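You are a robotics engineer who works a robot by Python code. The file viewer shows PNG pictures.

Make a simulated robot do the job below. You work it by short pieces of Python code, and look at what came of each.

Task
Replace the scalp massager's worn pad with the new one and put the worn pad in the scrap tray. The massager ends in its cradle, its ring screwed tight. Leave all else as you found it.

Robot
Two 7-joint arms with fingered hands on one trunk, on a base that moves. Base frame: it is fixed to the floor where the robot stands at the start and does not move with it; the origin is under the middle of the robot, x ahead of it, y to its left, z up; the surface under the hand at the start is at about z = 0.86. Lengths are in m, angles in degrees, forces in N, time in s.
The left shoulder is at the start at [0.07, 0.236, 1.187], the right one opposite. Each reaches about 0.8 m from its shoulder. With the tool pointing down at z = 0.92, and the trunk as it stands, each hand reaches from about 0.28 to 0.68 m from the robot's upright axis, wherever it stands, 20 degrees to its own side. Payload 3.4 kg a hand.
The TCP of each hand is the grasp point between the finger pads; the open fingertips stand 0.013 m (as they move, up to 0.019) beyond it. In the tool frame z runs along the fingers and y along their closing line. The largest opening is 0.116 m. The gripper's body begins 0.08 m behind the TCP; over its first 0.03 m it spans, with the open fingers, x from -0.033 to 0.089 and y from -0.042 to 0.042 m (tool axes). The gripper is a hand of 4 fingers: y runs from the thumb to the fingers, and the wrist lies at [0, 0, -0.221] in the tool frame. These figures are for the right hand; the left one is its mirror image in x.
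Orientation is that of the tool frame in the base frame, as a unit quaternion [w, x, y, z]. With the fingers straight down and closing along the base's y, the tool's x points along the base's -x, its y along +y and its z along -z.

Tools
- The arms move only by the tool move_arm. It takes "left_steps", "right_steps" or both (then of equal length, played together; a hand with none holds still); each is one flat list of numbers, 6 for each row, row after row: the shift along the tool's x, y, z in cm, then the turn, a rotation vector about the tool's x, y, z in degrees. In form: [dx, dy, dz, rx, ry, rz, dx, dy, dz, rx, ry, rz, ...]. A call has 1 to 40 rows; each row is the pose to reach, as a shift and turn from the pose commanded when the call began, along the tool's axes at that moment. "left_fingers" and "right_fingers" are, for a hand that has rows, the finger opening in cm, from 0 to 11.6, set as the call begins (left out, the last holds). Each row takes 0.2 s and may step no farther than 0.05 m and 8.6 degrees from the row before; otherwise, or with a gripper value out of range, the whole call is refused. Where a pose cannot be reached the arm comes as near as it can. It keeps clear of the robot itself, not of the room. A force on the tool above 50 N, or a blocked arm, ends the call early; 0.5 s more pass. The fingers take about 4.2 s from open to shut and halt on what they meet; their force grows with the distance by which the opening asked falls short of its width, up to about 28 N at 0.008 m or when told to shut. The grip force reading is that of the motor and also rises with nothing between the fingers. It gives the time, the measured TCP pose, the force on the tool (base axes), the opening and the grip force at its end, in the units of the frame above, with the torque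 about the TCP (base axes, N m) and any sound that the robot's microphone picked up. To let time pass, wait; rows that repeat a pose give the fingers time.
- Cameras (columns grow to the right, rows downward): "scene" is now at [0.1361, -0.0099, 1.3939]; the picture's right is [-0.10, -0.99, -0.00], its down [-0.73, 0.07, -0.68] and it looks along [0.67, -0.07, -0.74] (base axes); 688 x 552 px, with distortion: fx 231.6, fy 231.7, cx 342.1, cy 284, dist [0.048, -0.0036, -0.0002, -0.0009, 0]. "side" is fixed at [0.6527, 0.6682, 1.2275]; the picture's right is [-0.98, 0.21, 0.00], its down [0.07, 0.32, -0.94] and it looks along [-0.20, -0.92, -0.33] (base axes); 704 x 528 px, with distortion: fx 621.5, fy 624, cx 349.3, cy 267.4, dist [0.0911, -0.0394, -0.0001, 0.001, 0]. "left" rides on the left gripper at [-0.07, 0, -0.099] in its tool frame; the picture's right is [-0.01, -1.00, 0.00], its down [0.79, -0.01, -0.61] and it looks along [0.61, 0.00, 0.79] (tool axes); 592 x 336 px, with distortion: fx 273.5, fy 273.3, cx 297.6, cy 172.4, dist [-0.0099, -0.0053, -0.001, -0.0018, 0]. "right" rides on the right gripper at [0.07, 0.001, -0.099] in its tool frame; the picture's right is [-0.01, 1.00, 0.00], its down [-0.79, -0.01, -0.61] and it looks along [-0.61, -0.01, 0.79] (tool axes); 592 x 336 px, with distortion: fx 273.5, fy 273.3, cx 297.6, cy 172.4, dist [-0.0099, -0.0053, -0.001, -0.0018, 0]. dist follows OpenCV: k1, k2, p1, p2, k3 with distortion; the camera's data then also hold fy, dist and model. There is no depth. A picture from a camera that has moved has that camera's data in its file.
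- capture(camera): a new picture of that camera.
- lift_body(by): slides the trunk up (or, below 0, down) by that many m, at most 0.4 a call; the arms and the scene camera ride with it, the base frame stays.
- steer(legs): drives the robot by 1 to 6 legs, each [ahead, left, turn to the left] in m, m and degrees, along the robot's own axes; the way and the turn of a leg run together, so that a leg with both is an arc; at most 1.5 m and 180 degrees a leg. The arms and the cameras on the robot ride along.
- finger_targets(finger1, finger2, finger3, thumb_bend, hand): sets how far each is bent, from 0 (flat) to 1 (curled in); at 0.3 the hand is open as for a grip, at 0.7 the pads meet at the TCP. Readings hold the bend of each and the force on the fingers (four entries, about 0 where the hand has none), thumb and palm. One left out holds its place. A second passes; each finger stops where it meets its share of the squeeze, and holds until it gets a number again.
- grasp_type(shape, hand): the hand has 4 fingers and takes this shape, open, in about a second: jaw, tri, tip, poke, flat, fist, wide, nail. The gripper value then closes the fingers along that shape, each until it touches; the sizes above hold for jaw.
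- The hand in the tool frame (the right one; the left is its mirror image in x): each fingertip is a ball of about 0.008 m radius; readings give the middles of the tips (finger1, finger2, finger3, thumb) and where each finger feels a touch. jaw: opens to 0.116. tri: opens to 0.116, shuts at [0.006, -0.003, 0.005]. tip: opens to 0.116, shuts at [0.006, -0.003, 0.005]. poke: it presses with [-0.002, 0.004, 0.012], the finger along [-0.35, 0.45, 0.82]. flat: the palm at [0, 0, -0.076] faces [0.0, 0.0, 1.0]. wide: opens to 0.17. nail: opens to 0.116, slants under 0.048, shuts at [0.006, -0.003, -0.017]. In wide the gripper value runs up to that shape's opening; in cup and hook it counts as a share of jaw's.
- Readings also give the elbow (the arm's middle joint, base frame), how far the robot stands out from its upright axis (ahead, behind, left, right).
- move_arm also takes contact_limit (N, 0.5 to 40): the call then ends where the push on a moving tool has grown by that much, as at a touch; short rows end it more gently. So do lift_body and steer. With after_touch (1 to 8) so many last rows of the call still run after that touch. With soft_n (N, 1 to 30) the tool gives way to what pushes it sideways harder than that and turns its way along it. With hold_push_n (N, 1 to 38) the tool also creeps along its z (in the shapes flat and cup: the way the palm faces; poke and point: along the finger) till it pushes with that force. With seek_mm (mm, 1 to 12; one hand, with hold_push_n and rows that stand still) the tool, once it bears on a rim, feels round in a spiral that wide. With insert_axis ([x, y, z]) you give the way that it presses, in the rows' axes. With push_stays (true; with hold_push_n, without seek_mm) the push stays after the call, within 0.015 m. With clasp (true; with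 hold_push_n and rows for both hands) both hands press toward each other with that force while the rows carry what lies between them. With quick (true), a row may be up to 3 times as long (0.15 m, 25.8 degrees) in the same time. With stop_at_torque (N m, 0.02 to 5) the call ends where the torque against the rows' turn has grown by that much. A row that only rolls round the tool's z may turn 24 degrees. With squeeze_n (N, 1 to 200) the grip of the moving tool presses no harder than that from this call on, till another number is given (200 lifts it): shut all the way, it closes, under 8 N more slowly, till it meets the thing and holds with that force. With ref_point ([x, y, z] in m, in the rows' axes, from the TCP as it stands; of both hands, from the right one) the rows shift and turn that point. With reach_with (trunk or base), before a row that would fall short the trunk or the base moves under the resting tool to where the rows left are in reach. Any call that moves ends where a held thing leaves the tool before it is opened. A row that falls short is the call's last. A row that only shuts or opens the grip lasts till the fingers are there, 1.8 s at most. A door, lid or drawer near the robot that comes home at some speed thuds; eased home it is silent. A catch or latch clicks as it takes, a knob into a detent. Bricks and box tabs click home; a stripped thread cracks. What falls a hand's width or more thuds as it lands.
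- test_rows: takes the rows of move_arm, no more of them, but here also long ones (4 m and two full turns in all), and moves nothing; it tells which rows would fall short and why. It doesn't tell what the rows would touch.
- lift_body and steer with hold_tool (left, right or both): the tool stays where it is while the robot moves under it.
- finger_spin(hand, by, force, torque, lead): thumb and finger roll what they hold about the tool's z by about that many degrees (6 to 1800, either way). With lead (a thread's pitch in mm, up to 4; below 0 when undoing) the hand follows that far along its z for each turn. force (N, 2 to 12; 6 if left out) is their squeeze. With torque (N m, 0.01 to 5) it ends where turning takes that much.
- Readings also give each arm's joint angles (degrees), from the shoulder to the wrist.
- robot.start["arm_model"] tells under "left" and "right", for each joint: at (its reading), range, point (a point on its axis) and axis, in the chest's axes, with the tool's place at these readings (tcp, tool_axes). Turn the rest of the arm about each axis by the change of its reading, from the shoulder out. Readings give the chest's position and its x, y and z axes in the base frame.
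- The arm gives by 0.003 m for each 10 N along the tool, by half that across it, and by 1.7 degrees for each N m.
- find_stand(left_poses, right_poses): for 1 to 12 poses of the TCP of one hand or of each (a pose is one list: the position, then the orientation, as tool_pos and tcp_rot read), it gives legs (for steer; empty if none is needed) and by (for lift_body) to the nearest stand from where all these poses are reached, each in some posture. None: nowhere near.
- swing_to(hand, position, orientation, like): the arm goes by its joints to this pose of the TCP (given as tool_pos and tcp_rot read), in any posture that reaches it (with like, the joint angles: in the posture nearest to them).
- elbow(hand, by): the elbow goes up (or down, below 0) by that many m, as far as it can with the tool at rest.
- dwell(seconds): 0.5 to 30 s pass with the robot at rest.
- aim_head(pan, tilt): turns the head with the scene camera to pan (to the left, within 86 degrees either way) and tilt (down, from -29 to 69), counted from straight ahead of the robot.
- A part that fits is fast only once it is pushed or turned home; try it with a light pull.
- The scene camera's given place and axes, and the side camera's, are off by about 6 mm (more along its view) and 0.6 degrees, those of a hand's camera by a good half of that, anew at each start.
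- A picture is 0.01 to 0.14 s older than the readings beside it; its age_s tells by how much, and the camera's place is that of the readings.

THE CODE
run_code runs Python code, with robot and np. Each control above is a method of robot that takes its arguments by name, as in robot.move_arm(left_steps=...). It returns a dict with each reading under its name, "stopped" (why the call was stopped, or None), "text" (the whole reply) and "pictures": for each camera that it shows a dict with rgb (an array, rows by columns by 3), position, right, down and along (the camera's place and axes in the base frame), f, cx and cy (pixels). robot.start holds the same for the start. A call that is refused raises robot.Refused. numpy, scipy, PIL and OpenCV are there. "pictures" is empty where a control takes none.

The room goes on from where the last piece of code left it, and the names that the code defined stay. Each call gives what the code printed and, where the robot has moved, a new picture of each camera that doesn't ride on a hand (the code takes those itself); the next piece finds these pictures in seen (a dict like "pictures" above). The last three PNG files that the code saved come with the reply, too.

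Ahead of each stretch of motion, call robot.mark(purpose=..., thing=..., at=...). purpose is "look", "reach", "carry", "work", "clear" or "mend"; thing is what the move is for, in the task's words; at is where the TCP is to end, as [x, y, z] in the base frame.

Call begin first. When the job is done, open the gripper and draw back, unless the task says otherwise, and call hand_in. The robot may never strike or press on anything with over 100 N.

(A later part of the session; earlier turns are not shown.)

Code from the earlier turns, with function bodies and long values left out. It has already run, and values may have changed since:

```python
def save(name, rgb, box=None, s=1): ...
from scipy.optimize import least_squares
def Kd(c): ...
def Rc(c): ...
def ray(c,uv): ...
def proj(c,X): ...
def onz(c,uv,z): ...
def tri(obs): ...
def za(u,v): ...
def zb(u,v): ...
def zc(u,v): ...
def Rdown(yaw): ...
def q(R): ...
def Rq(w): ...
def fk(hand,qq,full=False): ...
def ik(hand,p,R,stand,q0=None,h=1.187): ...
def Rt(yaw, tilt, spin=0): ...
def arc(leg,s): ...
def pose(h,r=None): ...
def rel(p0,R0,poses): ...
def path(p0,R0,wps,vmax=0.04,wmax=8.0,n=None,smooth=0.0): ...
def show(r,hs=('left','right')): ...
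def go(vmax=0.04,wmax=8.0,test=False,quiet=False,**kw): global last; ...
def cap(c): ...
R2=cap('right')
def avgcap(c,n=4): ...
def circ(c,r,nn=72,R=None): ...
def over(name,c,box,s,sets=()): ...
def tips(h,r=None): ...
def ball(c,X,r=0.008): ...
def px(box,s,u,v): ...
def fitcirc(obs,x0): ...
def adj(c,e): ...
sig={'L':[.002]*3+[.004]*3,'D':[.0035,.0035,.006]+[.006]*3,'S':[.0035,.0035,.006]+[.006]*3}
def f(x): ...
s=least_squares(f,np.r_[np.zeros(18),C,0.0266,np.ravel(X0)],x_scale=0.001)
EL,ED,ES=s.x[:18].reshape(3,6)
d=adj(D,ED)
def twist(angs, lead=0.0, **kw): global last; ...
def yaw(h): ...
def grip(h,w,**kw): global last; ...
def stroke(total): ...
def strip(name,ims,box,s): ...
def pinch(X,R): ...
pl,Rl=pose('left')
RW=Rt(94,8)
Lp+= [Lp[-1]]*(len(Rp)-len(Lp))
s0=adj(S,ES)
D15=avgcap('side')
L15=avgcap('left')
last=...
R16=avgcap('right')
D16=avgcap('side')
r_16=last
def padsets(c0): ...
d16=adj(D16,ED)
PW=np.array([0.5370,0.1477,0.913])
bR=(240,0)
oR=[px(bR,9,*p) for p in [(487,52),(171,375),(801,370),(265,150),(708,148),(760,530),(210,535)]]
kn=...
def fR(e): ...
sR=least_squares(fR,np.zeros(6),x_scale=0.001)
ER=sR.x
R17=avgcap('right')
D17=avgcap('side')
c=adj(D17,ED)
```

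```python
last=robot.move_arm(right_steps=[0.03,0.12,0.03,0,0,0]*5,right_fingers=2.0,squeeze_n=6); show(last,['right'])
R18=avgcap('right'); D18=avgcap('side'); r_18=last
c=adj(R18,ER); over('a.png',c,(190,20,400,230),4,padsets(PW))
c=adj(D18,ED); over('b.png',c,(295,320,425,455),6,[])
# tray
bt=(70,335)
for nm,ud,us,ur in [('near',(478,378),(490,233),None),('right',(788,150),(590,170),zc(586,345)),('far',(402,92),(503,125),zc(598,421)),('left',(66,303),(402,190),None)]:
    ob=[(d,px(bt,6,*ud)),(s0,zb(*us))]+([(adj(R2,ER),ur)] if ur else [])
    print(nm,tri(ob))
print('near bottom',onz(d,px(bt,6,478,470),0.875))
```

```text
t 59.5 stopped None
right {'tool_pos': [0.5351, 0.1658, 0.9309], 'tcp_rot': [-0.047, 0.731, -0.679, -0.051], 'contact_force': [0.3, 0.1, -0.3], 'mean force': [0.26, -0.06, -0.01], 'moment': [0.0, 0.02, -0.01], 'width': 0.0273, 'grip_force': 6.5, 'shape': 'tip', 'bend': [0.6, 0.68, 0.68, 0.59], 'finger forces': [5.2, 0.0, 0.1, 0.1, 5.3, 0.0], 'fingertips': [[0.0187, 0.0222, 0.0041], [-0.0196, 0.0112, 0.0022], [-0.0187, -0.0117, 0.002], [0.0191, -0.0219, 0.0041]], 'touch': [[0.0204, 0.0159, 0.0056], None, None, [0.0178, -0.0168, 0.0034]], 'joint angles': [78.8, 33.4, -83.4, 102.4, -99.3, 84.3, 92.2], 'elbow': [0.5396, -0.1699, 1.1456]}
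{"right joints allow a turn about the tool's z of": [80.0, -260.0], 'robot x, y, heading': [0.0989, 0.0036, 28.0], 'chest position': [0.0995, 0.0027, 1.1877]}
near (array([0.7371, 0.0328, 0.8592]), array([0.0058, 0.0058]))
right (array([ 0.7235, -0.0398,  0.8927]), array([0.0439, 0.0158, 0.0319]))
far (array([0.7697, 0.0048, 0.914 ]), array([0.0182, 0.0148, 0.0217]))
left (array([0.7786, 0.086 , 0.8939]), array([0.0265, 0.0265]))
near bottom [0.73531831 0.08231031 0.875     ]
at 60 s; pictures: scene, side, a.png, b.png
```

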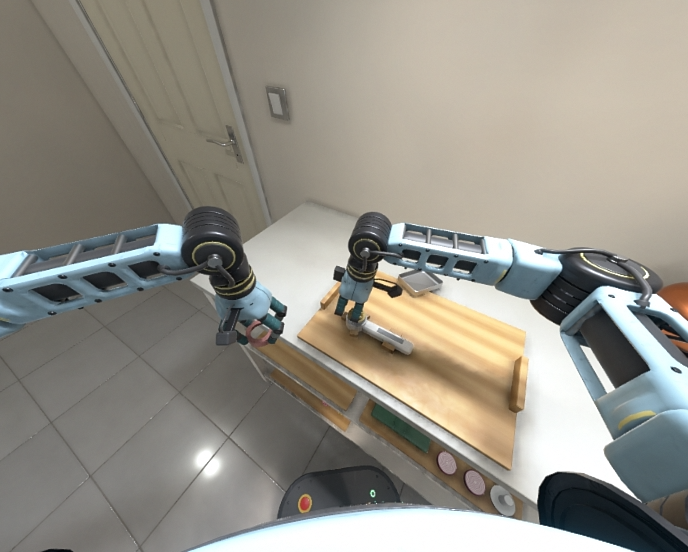

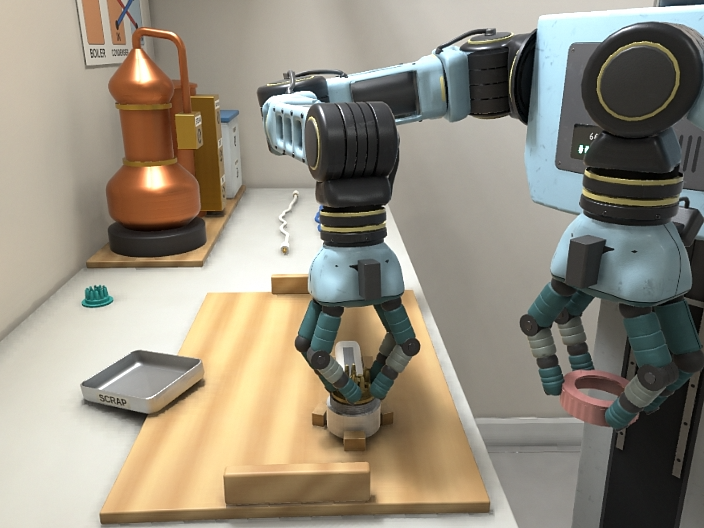

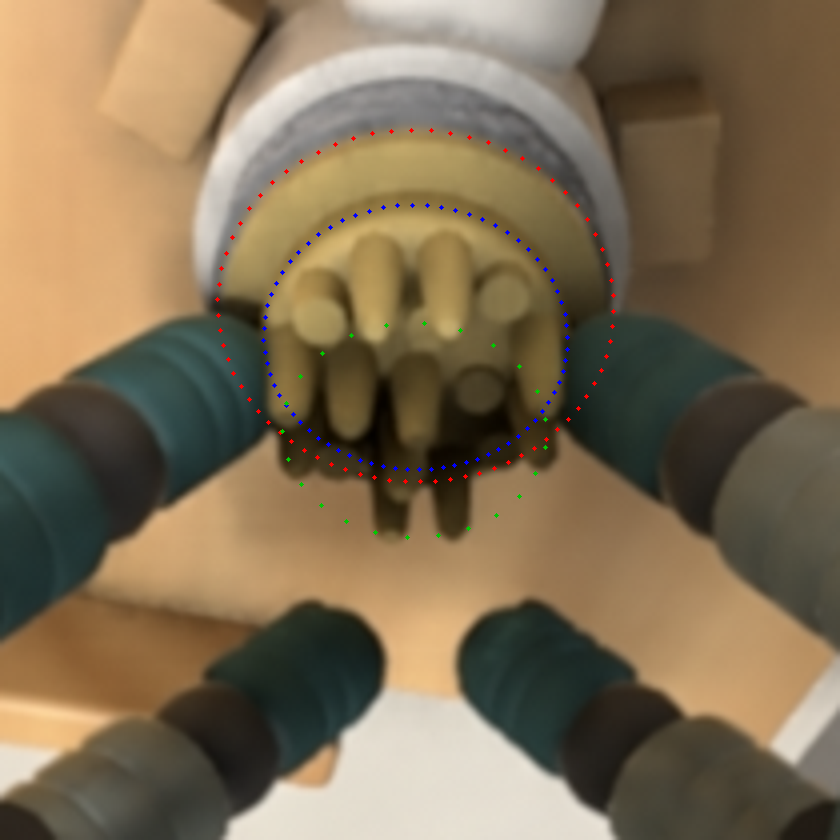

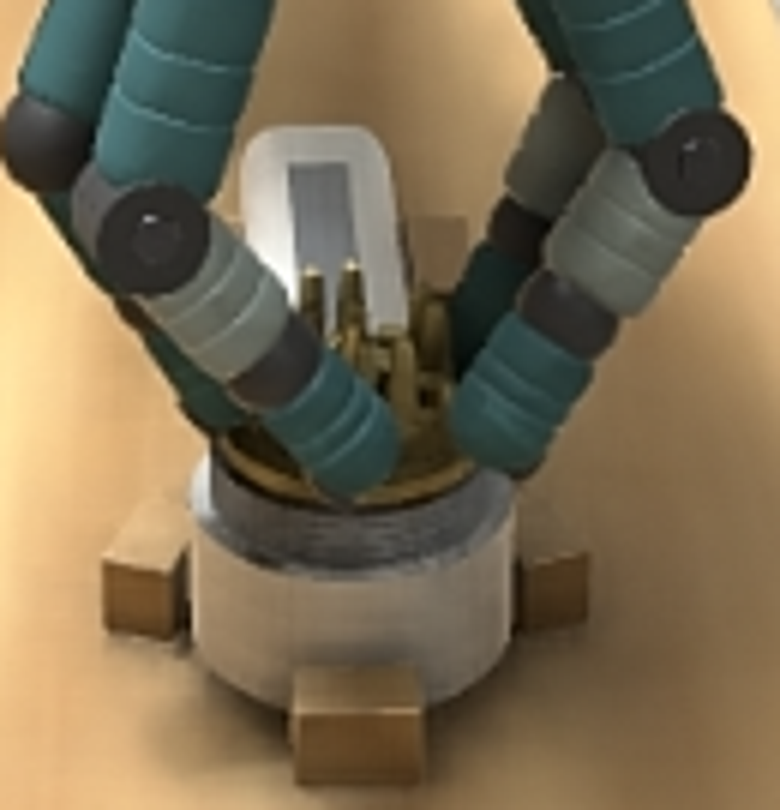

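```python
TC=[]
for nm,ud,us,ur in [('A',(478,378),(402,190),None),('B',(788,150),(490,233),None),('C',(402,92),(590,170),zc(586,345)),('D',(66,303),(503,125),zc(598,421))]:
    ob=[(d,px(bt,6,*ud)),(s0,zb(*us))]+([(adj(R2,ER),ur)] if ur else [])
    print(nm,tri(ob)); TC.append(tri(ob)[0])
TC=np.array(TC); print(TC.mean(0))
for i in range(4):
    v=TC[(i+1)%4]-TC[i]; print(np.linalg.norm(v).round(4),np.degrees(np.arctan2(v[1],v[0])).round(1))
over('a.png',d,(70,335,220,430),6,[TC,TC*[1,1,0]+[0,0,0.874]])
```

```text
A (array([0.7335, 0.0881, 0.8966]), array([0.0009, 0.0009]))
B (array([0.6826, 0.0305, 0.9019]), array([0.001, 0.001]))
C (array([ 0.7597, -0.0409,  0.8851]), array([0.0023, 0.0042, 0.0033]))
D (array([0.8126, 0.0185, 0.8817]), array([0.0023, 0.0042, 0.0032]))
[0.7471   0.02405  0.891325]
0.077 -131.5
0.1064 -42.8
0.0796 48.3
0.1064 138.7
at 60 s; pictures: a.png
```

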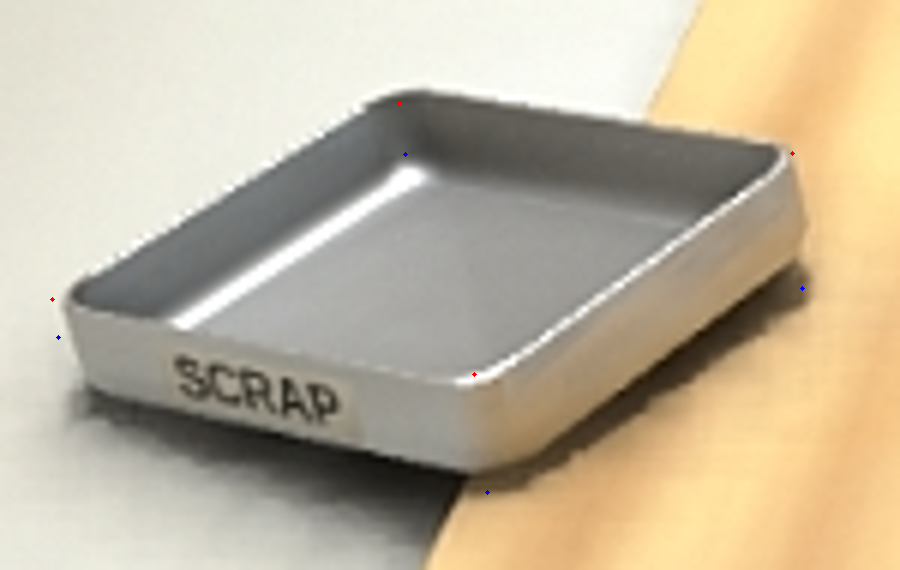

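```python
RT=Rt(45,12)
robot.mark(purpose='carry',thing='worn pad',at=[float(x) for x in pinch([0.7504,0.0129,0.893],RT)[0]])
p,R=pose('right')
go(right=[(p+[0,0,0.012],R)],vmax=0.008)
R19=avgcap('right'); D19=avgcap('side'); r_19=last
strip('a.png',[D18,D19],(300,330,410,455),6)
save('b.png',R19['rgb'],(190,0,400,230),4)
```

```text
t 60.4 stopped None
right {'tool_pos': [0.5363, 0.166, 0.9414], 'tcp_rot': [-0.047, 0.731, -0.679, -0.051], 'contact_force': [0.2, 0.0, -0.7], 'moment': [-0.01, 0.0, 0.0], 'width': 0.0273, 'grip_force': 6.3, 'shape': 'tip', 'bend': [0.6, 0.68, 0.68, 0.59], 'finger forces': [5.4, 0.0, 0.0, 0.0, 5.4, 0.1], 'fingertips': [[0.0187, 0.0222, 0.0041], [-0.0196, 0.0112, 0.0022], [-0.0187, -0.0117, 0.002], [0.0191, -0.0219, 0.0041]], 'touch': [[0.0192, 0.016, 0.0052], None, None, [0.0186, -0.0169, 0.0041]], 'joint angles': [79.7, 33.2, -82.6, 102.4, -98.3, 85.4, 92.2], 'elbow': [0.541, -0.171, 1.1491]}
{"right joints allow a turn about the tool's z of": [80.0, -260.0], 'robot x, y, heading': [0.0989, 0.0036, 28.0], 'chest position': [0.0994, 0.0027, 1.1877]}
at 60 s; pictures: scene, side, a.png, b.png
```

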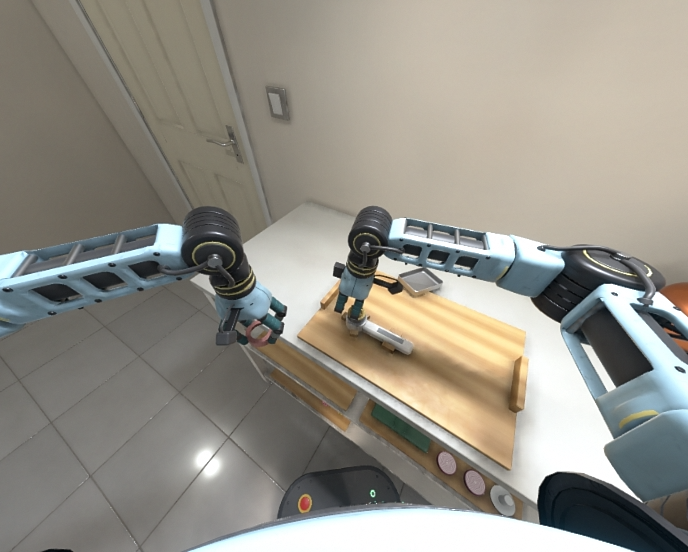

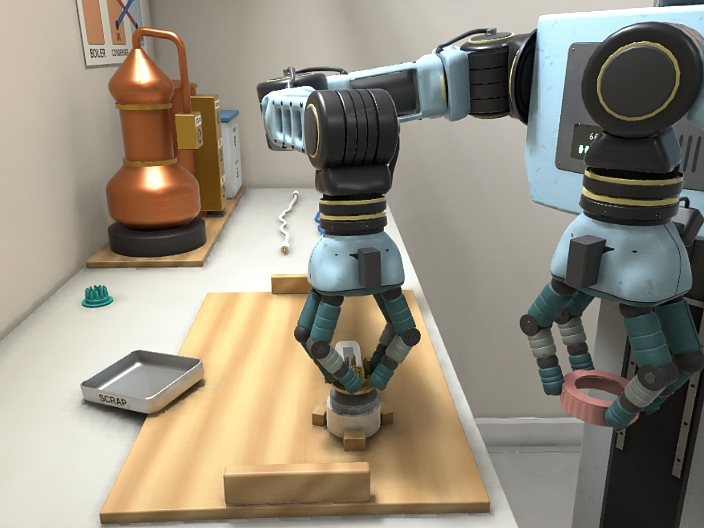

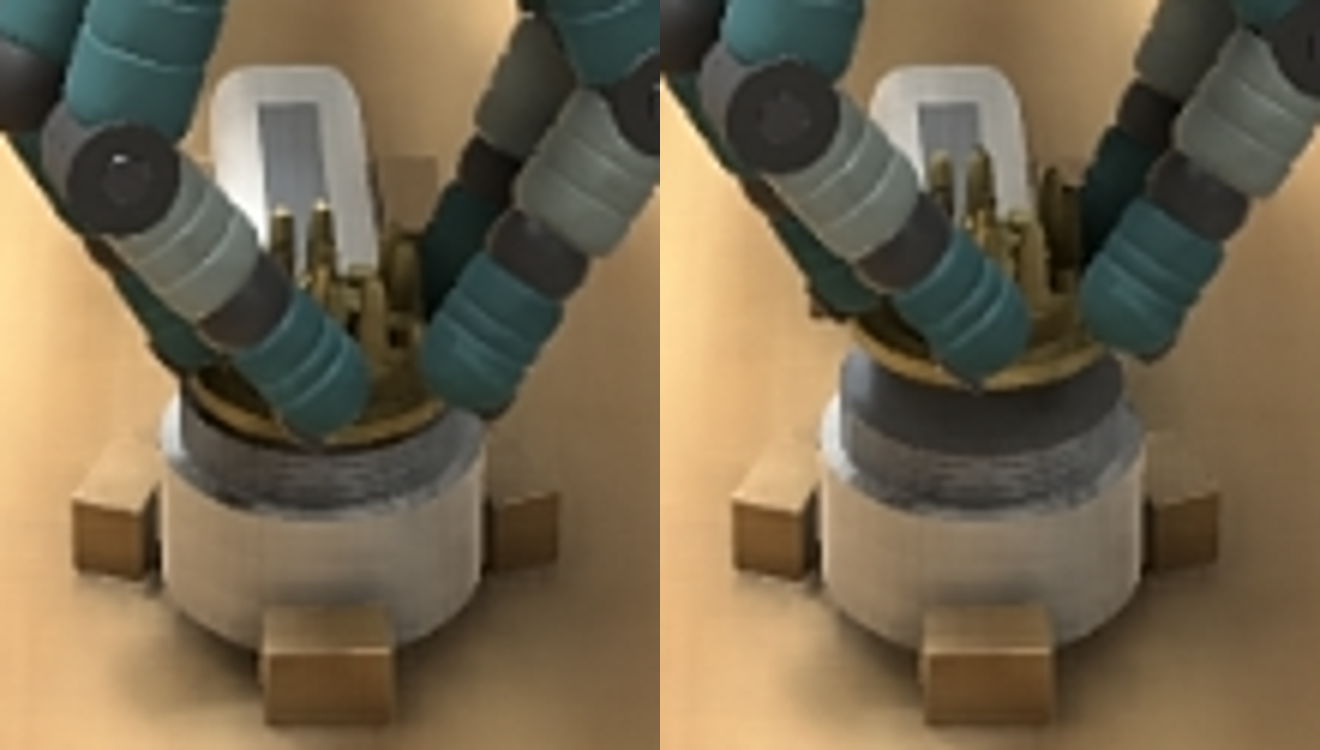

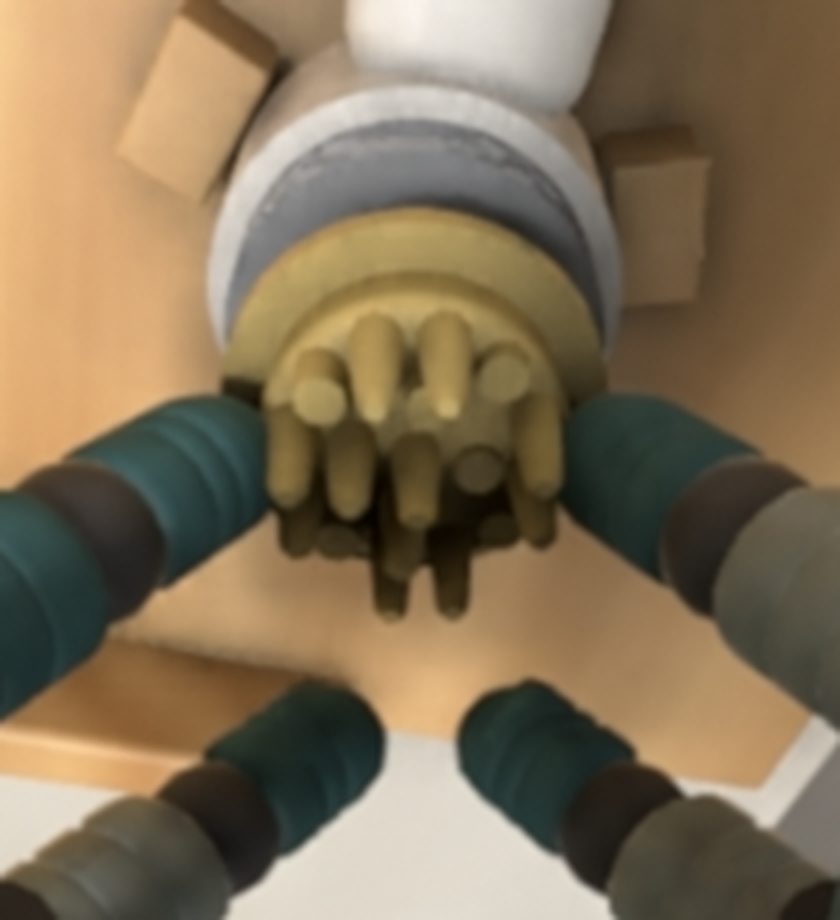

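```python
go(right=[pinch([0.56,0.135,0.958],Rt(89,8.5)),pinch([0.728,0.026,0.95],Rt(49,11.5)),pinch([0.7504,0.0129,0.922],RT)])
R20=avgcap('right'); D20=avgcap('side',8); L20=avgcap('left'); r_20=last
over('a.png',adj(R20,ER),(100,0,500,300),3,[TC])
strip('b.png',[D20],(310,340,400,455),8)
strip('c.png',[D20],(60,290,230,430),5)
```

```text
t 63.8 stopped None
right {'tool_pos': [0.7612, 0.0254, 0.9317], 'tcp_rot': [0.096, -0.38, 0.919, 0.04], 'contact_force': [0.2, 0.3, 0.2], 'moment': [0.0, 0.01, -0.01], 'width': 0.0273, 'grip_force': 6.4, 'shape': 'tip', 'bend': [0.6, 0.68, 0.68, 0.59], 'finger forces': [5.3, 0.1, 0.1, 0.0, 5.2, 0.0], 'fingertips': [[0.0187, 0.0222, 0.0041], [-0.0196, 0.0112, 0.0022], [-0.0187, -0.0117, 0.002], [0.0191, -0.0219, 0.0041]], 'touch': [[0.0192, 0.0166, 0.0047], None, None, [0.0181, -0.0168, 0.0037]], 'joint angles': [77.3, 48.4, -77.6, 77.3, -101.2, 79.0, 101.4], 'elbow': [0.5317, -0.2439, 1.1469]}
{"right joints allow a turn about the tool's z of": [70.0, -270.0], 'robot x, y, heading': [0.0989, 0.0036, 28.0], 'chest position': [0.0991, 0.0038, 1.1882]}
at 64 s; pictures: scene, side, a.png, b.png, c.png
```

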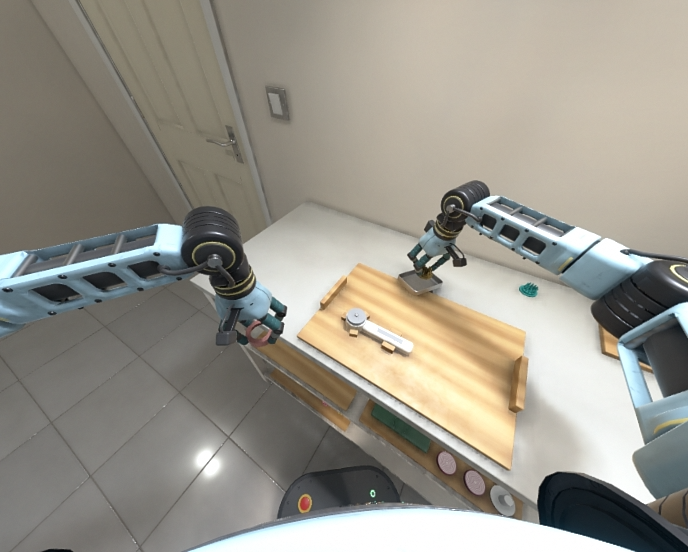

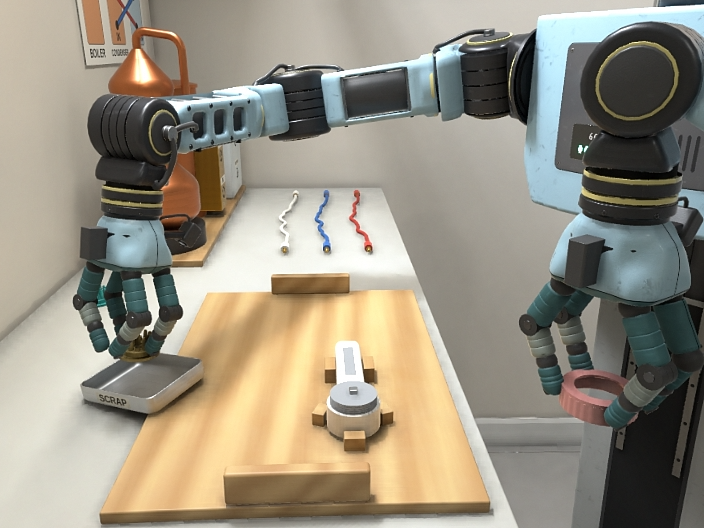

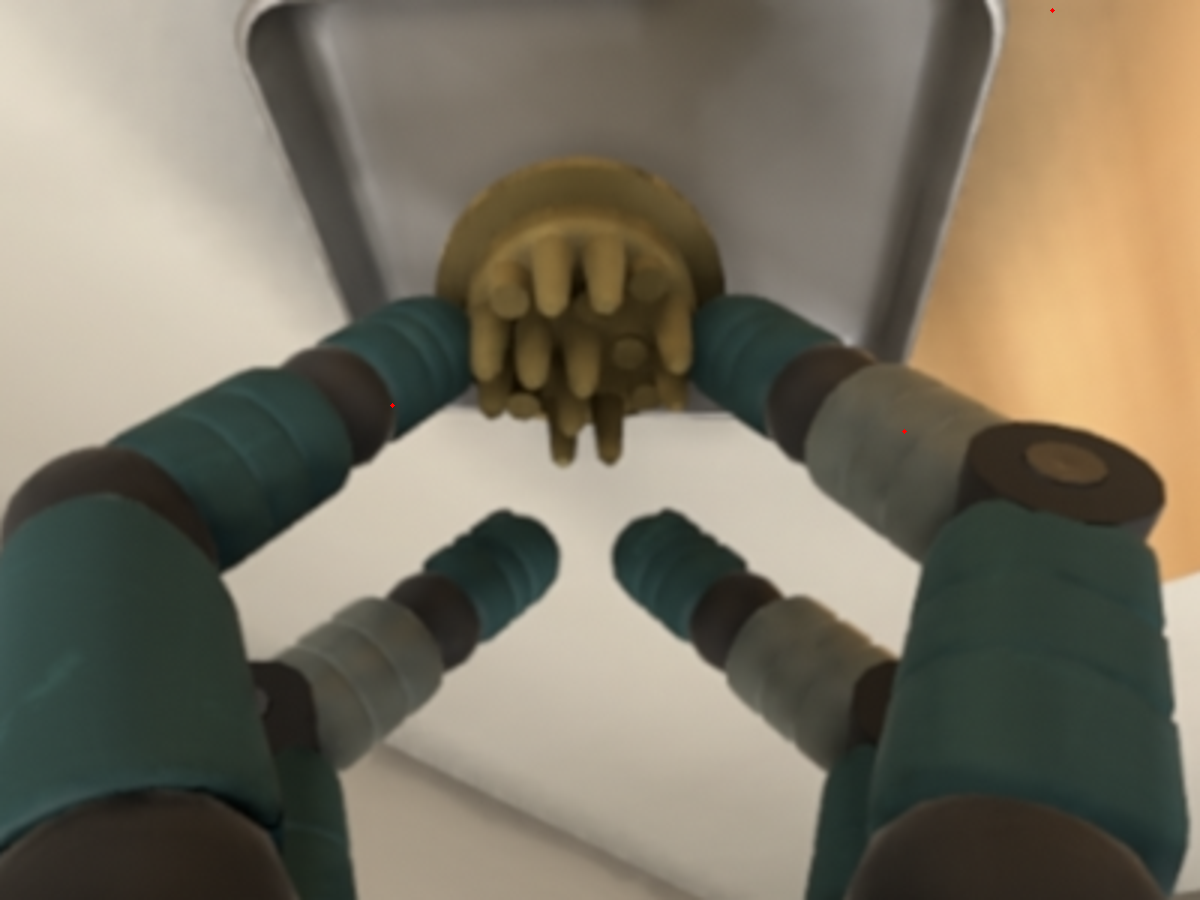

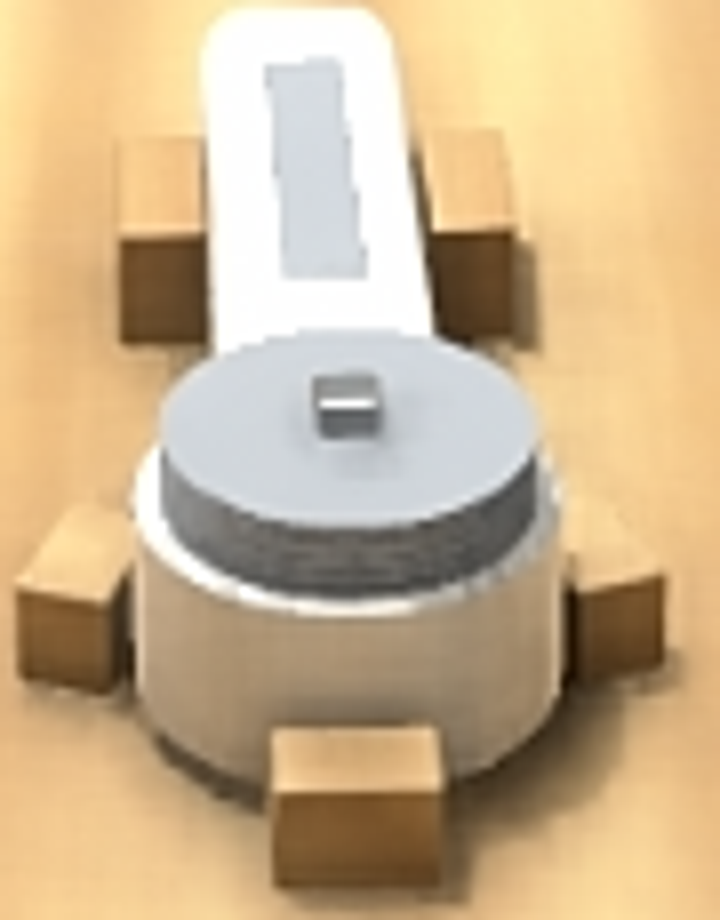

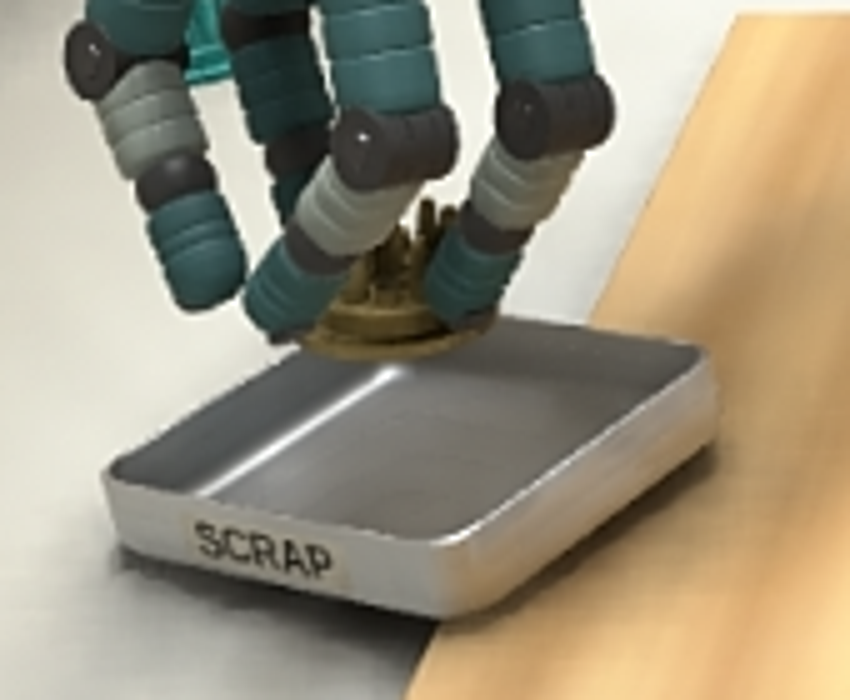

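```python
go(right=[pinch([0.7504,0.0125,0.890],RT)],vmax=0.005,contact_limit=1.5)
R21=avgcap('right'); D21=avgcap('side'); print(tips('right').round(4))
save('a.png',R21['rgb'],(100,0,500,300),3)
strip('c.png',[D21],(60,290,230,430),5)
```

```text
t 66.3 stopped None
right {'tool_pos': [0.7634, 0.0243, 0.8982], 'tcp_rot': [0.096, -0.38, 0.919, 0.04], 'contact_force': [0.5, 0.0, -0.4], 'moment': [-0.01, -0.03, -0.01], 'width': 0.0267, 'grip_force': 6.0, 'shape': 'tip', 'bend': [0.61, 0.68, 0.68, 0.6], 'finger forces': [5.4, 0.1, 0.0, 0.0, 5.5, 0.1], 'fingertips': [[0.0187, 0.0222, 0.0041], [-0.0196, 0.0112, 0.0022], [-0.0187, -0.0117, 0.002], [0.0195, -0.0233, 0.0041]], 'touch': [[0.0181, 0.0162, 0.005], None, None, [0.0187, -0.0164, 0.0051]], 'joint angles': [74.2, 47.4, -78.5, 75.0, -102.4, 75.1, 100.4], 'elbow': [0.5323, -0.2419, 1.1352]}
{"right joints allow a turn about the tool's z of": [70.0, -270.0], 'robot x, y, heading': [0.0989, 0.0036, 28.0], 'chest position': [0.0991, 0.0039, 1.1882]}
[[ 0.7354  0.0277  0.8903]
 [ 0.7694  0.0461  0.9001]
 [ 0.7849  0.0292  0.9001]
 [ 0.7669 -0.0051  0.8901]]
at 66 s; pictures: scene, side, a.png, c.png
```

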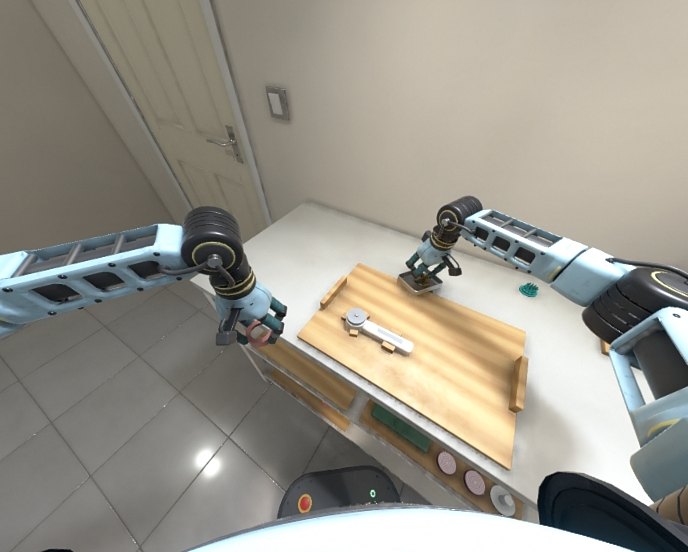

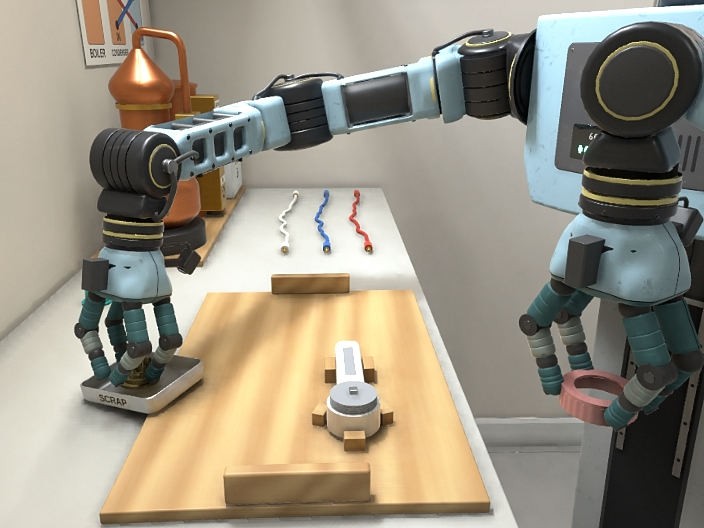

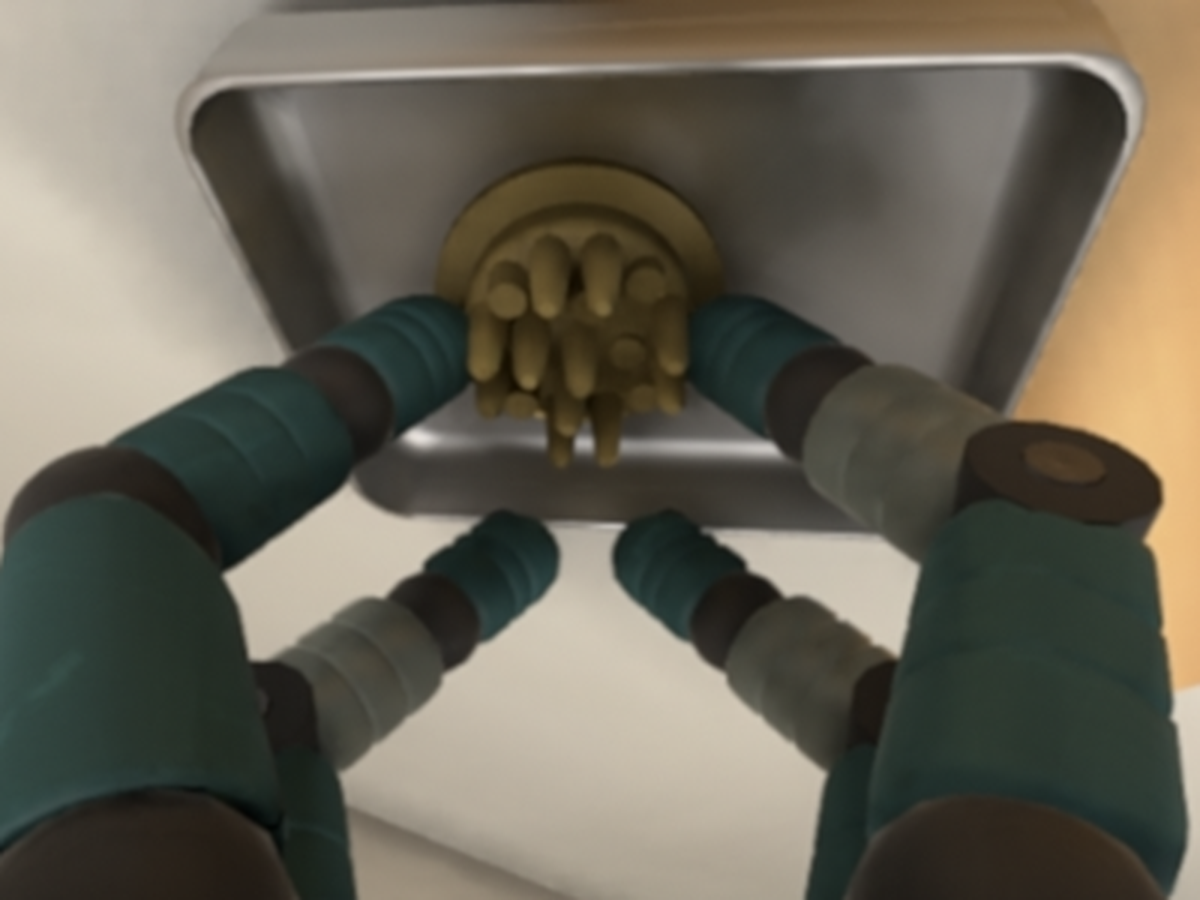

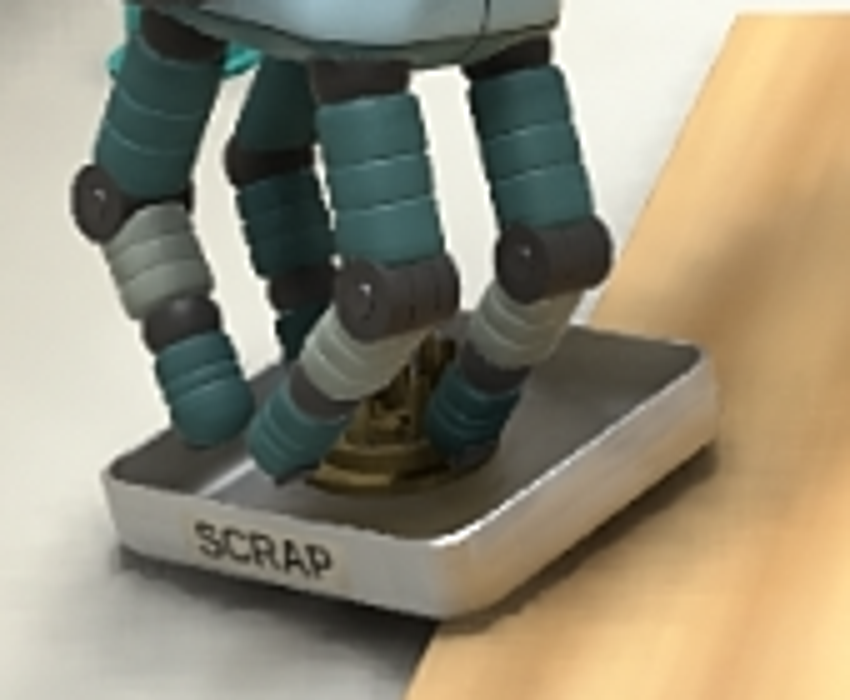

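```python
robot.mark(purpose='clear',thing='worn pad',at=[0.763,0.024,0.945])
grip('right',4.4)
RN=Rt(5,11)
robot.mark(purpose='reach',thing='new pad',at=[float(x) for x in pinch([0.840,-0.274,0.875],RN)[0]])
p,R=pose('right')
up=[(p+[0,0,dz],R) for dz in (0.008,0.022,0.04)]
Rp=up+path(up[-1][0],R,[pinch([0.762,-0.02,0.952],Rt(41,12)),pinch([0.83,-0.245,0.945],Rt(9,11)),pinch([0.840,-0.274,0.92],RN)])
rows=rel(p,R,Rp); t=robot.test_rows(right_steps=rows+rel(p,R,[pinch([0.843,-0.274,0.873],RN)]))['text']; print(t)
if t.startswith('every'):
    last=robot.move_arm(right_steps=rows); show(last,['right'])
R22=avgcap('right'); D22=avgcap('side'); r_22=last
PN=np.array([0.840,-0.274,0.864])
over('a.png',adj(R22,ER),(215,0,375,150),6,padsets(PN))
c=adj(D22,ED); over('b.png',c,(40,220,230,430),4,padsets(PN)[:1]+[np.vstack([ball(c,t) for t in tips('right')])])
```

```text
t 67.7 stopped None
right {'tool_pos': [0.7633, 0.0241, 0.8983], 'tcp_rot': [0.096, -0.379, 0.92, 0.039], 'contact_force': [-0.2, -1.1, 0.9], 'mean force': [0.02, -0.3, 0.05], 'moment': [0.03, 0.0, -0.01], 'width': 0.0437, 'grip_force': 0.0, 'shape': 'tip', 'bend': [0.55, 0.56, 0.55, 0.55], 'finger forces': [0.0, 0.5, 0.0, 0.0, 0.0, 0.0], 'fingertips': [[0.0193, 0.0295, 0.005], [-0.0191, 0.0289, 0.0051], [-0.0186, -0.0288, 0.0055], [0.0192, -0.0301, 0.0038]], 'touch': [None, [-0.021, 0.0321, 0.0133], None, None], 'joint angles': [74.2, 47.4, -78.5, 75.1, -102.4, 75.1, 100.4], 'elbow': [0.5296, -0.2401, 1.1375]}
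{"right joints allow a turn about the tool's z of": [70.0, -270.0], 'robot x, y, heading': [0.0989, 0.0036, 28.0], 'chest position': [0.099, 0.0038, 1.1882]}
every row is in reach
right fingertips at the last pose, as now bent (base frame): [[0.843, -0.243, 0.871], [0.88, -0.24, 0.879], [0.885, -0.298, 0.879], [0.848, -0.302, 0.872]]
t 72.1 stopped None
right {'tool_pos': [0.8605, -0.2701, 0.9268], 'tcp_rot': [0.097, -0.048, 0.994, 0.004], 'contact_force': [0.2, -0.3, 0.5], 'moment': [-0.01, 0.01, 0.0], 'width': 0.044, 'grip_force': 0.2, 'shape': 'tip', 'bend': [0.55, 0.55, 0.55, 0.55], 'finger forces': [0.1, 0.0, 0.1, 0.0, 0.0, 0.0], 'fingertips': [[0.0193, 0.0295, 0.005], [-0.0188, 0.0301, 0.005], [-0.0188, -0.0303, 0.0054], [0.0192, -0.0301, 0.0038]], 'joint angles': [76.7, 61.4, -74.6, 44.3, -98.0, 76.8, 94.9], 'elbow': [0.5104, -0.3015, 1.1585]}
{"right joints allow a turn about the tool's z of": [70.0, -260.0], 'robot x, y, heading': [0.0989, 0.0036, 28.0], 'chest position': [0.0998, 0.0025, 1.1867]}
at 72 s; pictures: scene, side, a.png, b.png
```

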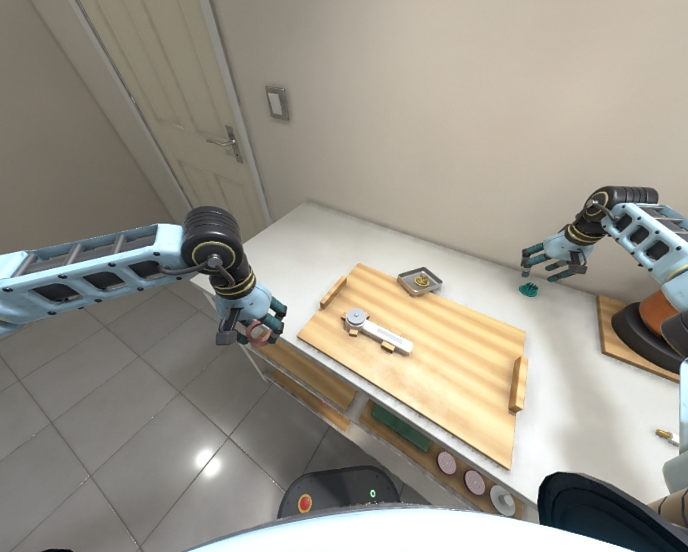

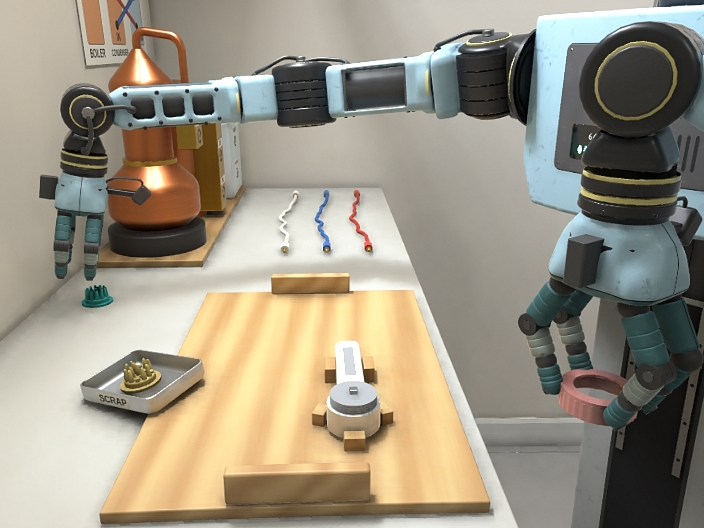

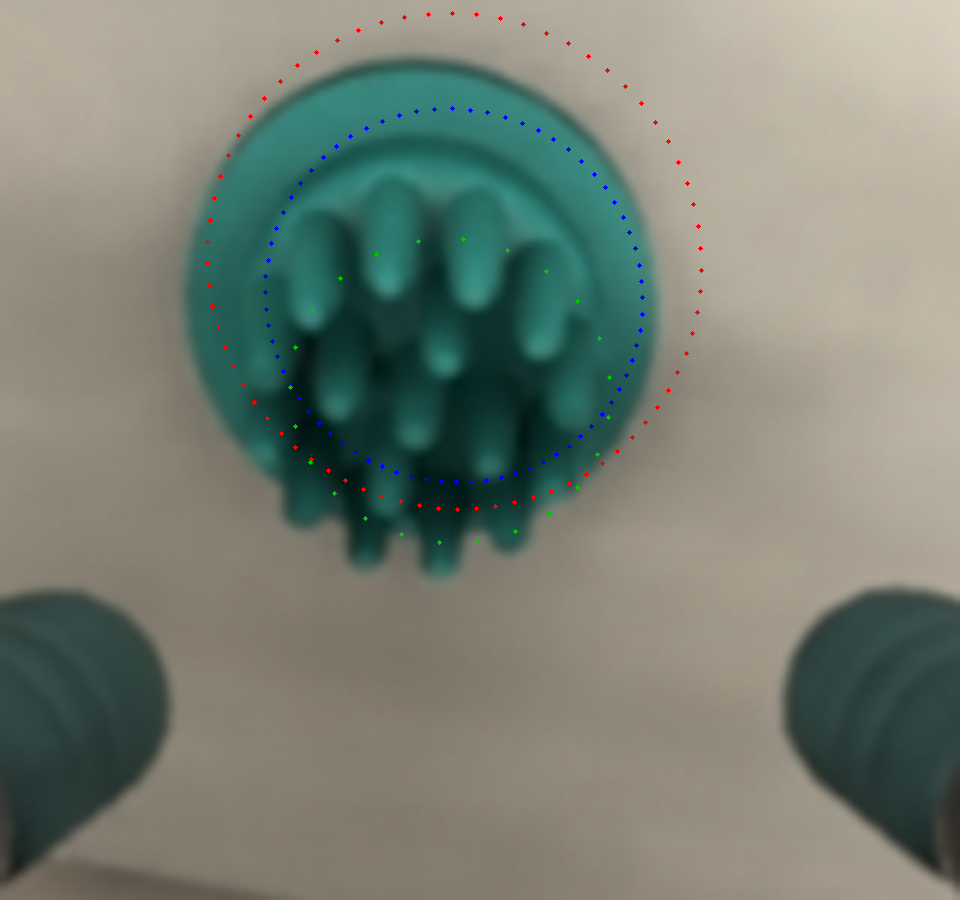

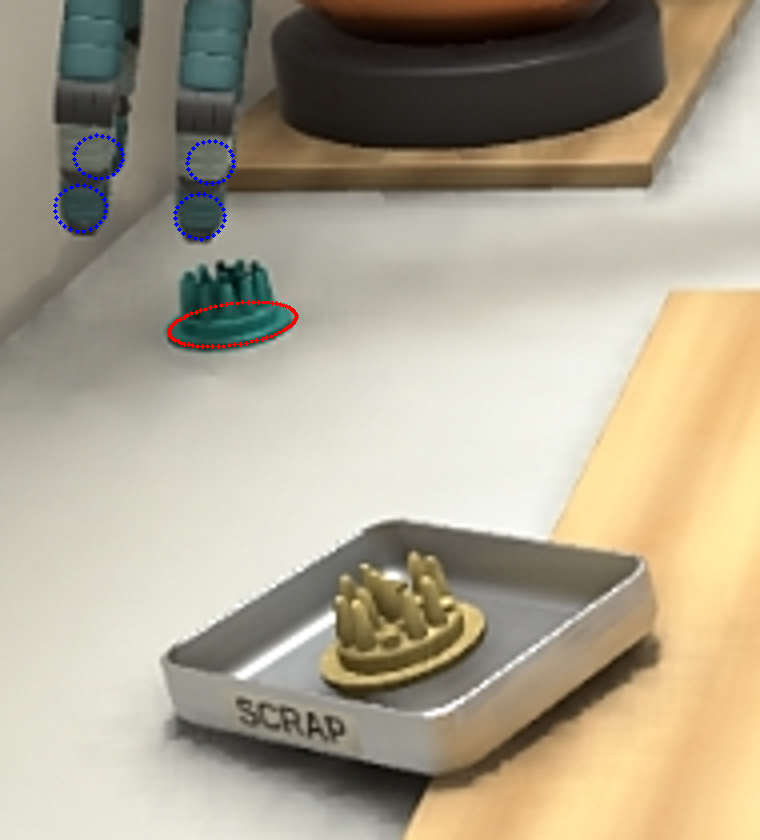

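```python
r16=adj(R16,ER); r22=adj(R22,ER)
wo=[px(bR,9,*p) for p in [(418,328),(535,322),(684,474),(684,580),(546,720),(436,722),(289,595),(282,490)]]
W=np.array([onz(r16,uv,0.9325) for uv in wo]); cw=W.mean(0); print('worn',cw.round(4),np.linalg.norm((W-cw)[:,:2],axis=1).round(4))
for p in [(378,513),(462,640)]:
    v=onz(r16,px(bR,9,*p),0.9325)-cw; print(np.degrees(np.arctan2(v[1],v[0])).round(1))
print(np.degrees(np.arctan2(*(W-cw)[:,1::-1].T)).round(1)%30)
bn=(215,0)
no=[px(bn,6,*p) for p in [(312,316),(389,283),(474,296),(541,346),(570,417),(555,487),(508,538),(440,564),(365,556),(302,515),(262,452),(265,380)]]
for z in (0.878,0.881,0.884):
    W=np.array([onz(r22,uv,z) for uv in no]); cn=W.mean(0); print('new',cn.round(4),np.linalg.norm((W-cn)[:,:2],axis=1).mean().round(5))
print(np.degrees(np.arctan2(*(W-cn)[:,1::-1].T)).round(1)%30)
for p in [(446,362),(337,403),(490,465),(385,500)]:
    v=onz(r22,px(bn,6,*p),z)-cn; print(np.degrees(np.arctan2(v[1],v[0])).round(1))
fl=[px(bn,6,*p) for p in [(420,66),(187,295),(659,305),(250,135),(590,145),(240,440),(605,450)]]
fd=[px((70,270),14,*p) for p in [(166,462),(608,400),(330,508),(480,480)]]
print(fitcirc([(r22,fl),(d,fd)],[0.842,-0.277,0.863,0.0216]))
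print(tri([(r22,px(bn,6,422,305)),(d,px((70,270),14,387,432))]))
print(fitcirc([(r16,oR),(adj(D15,ED),[px((310,340),8,*p) for p in [(168,402),(533,402),(350,500)]])],[0.537,0.148,0.913,0.0216]))
d20=adj(D20,ED)
print('seat',[onz(d20,px((310,340),8,*p),0.9105).round(4) for p in [(160,426),(538,426),(350,527),(350,328)]])
print('peg',[onz(d20,px((310,340),8,*p),0.9105).round(4) for p in [(316,439),(383,437)]])
save('a.png',L20['rgb'],(0,120,110,230),8); save('b.png',D20['rgb'],(338,378,368,402),30)
```

```text
worn [0.537  0.1481 0.9325] [0.0129 0.0131 0.0129 0.013  0.013  0.0129 0.0131 0.0128]
-7.9
81.3
[20.8 19.9 20.9 21.  21.5 18.8 21.  21.2]
new [ 0.8467 -0.2767  0.878 ] 0.01325
new [ 0.845  -0.2767  0.881 ] 0.01295
new [ 0.8434 -0.2767  0.884 ] 0.01265
[13.6 12.7 12.2 11.8 12.4 13.2 14.  13.4 12.6 12.3 12.9 14.4]
162.1
-107.6
71.3
-19.5
(array([ 0.8427, -0.2767,  0.8634,  0.0214]), array([-1. , -0.1,  0. , -0.8, -1. ,  0.7,  0.5, -1. ,  2.1,  0.4,  0.1]))
(array([ 0.8418, -0.2768,  0.8632]), array([0.0004, 0.0004]))
(array([0.5369, 0.1477, 0.9136, 0.0215]), array([ 0.1, -0.1, -0.3, -0.3, -0. , -0.8, -0.1,  0.4,  1.1, -0. ]))
seat [array([0.5593, 0.1428, 0.9105]), array([0.5141, 0.1522, 0.9105]), array([0.5415, 0.1696, 0.9105]), array([0.5315, 0.1245, 0.9105])]
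peg [array([0.5413, 0.1496, 0.9105]), array([0.5332, 0.1508, 0.9105])]
at 72 s; pictures: a.png, b.png
```

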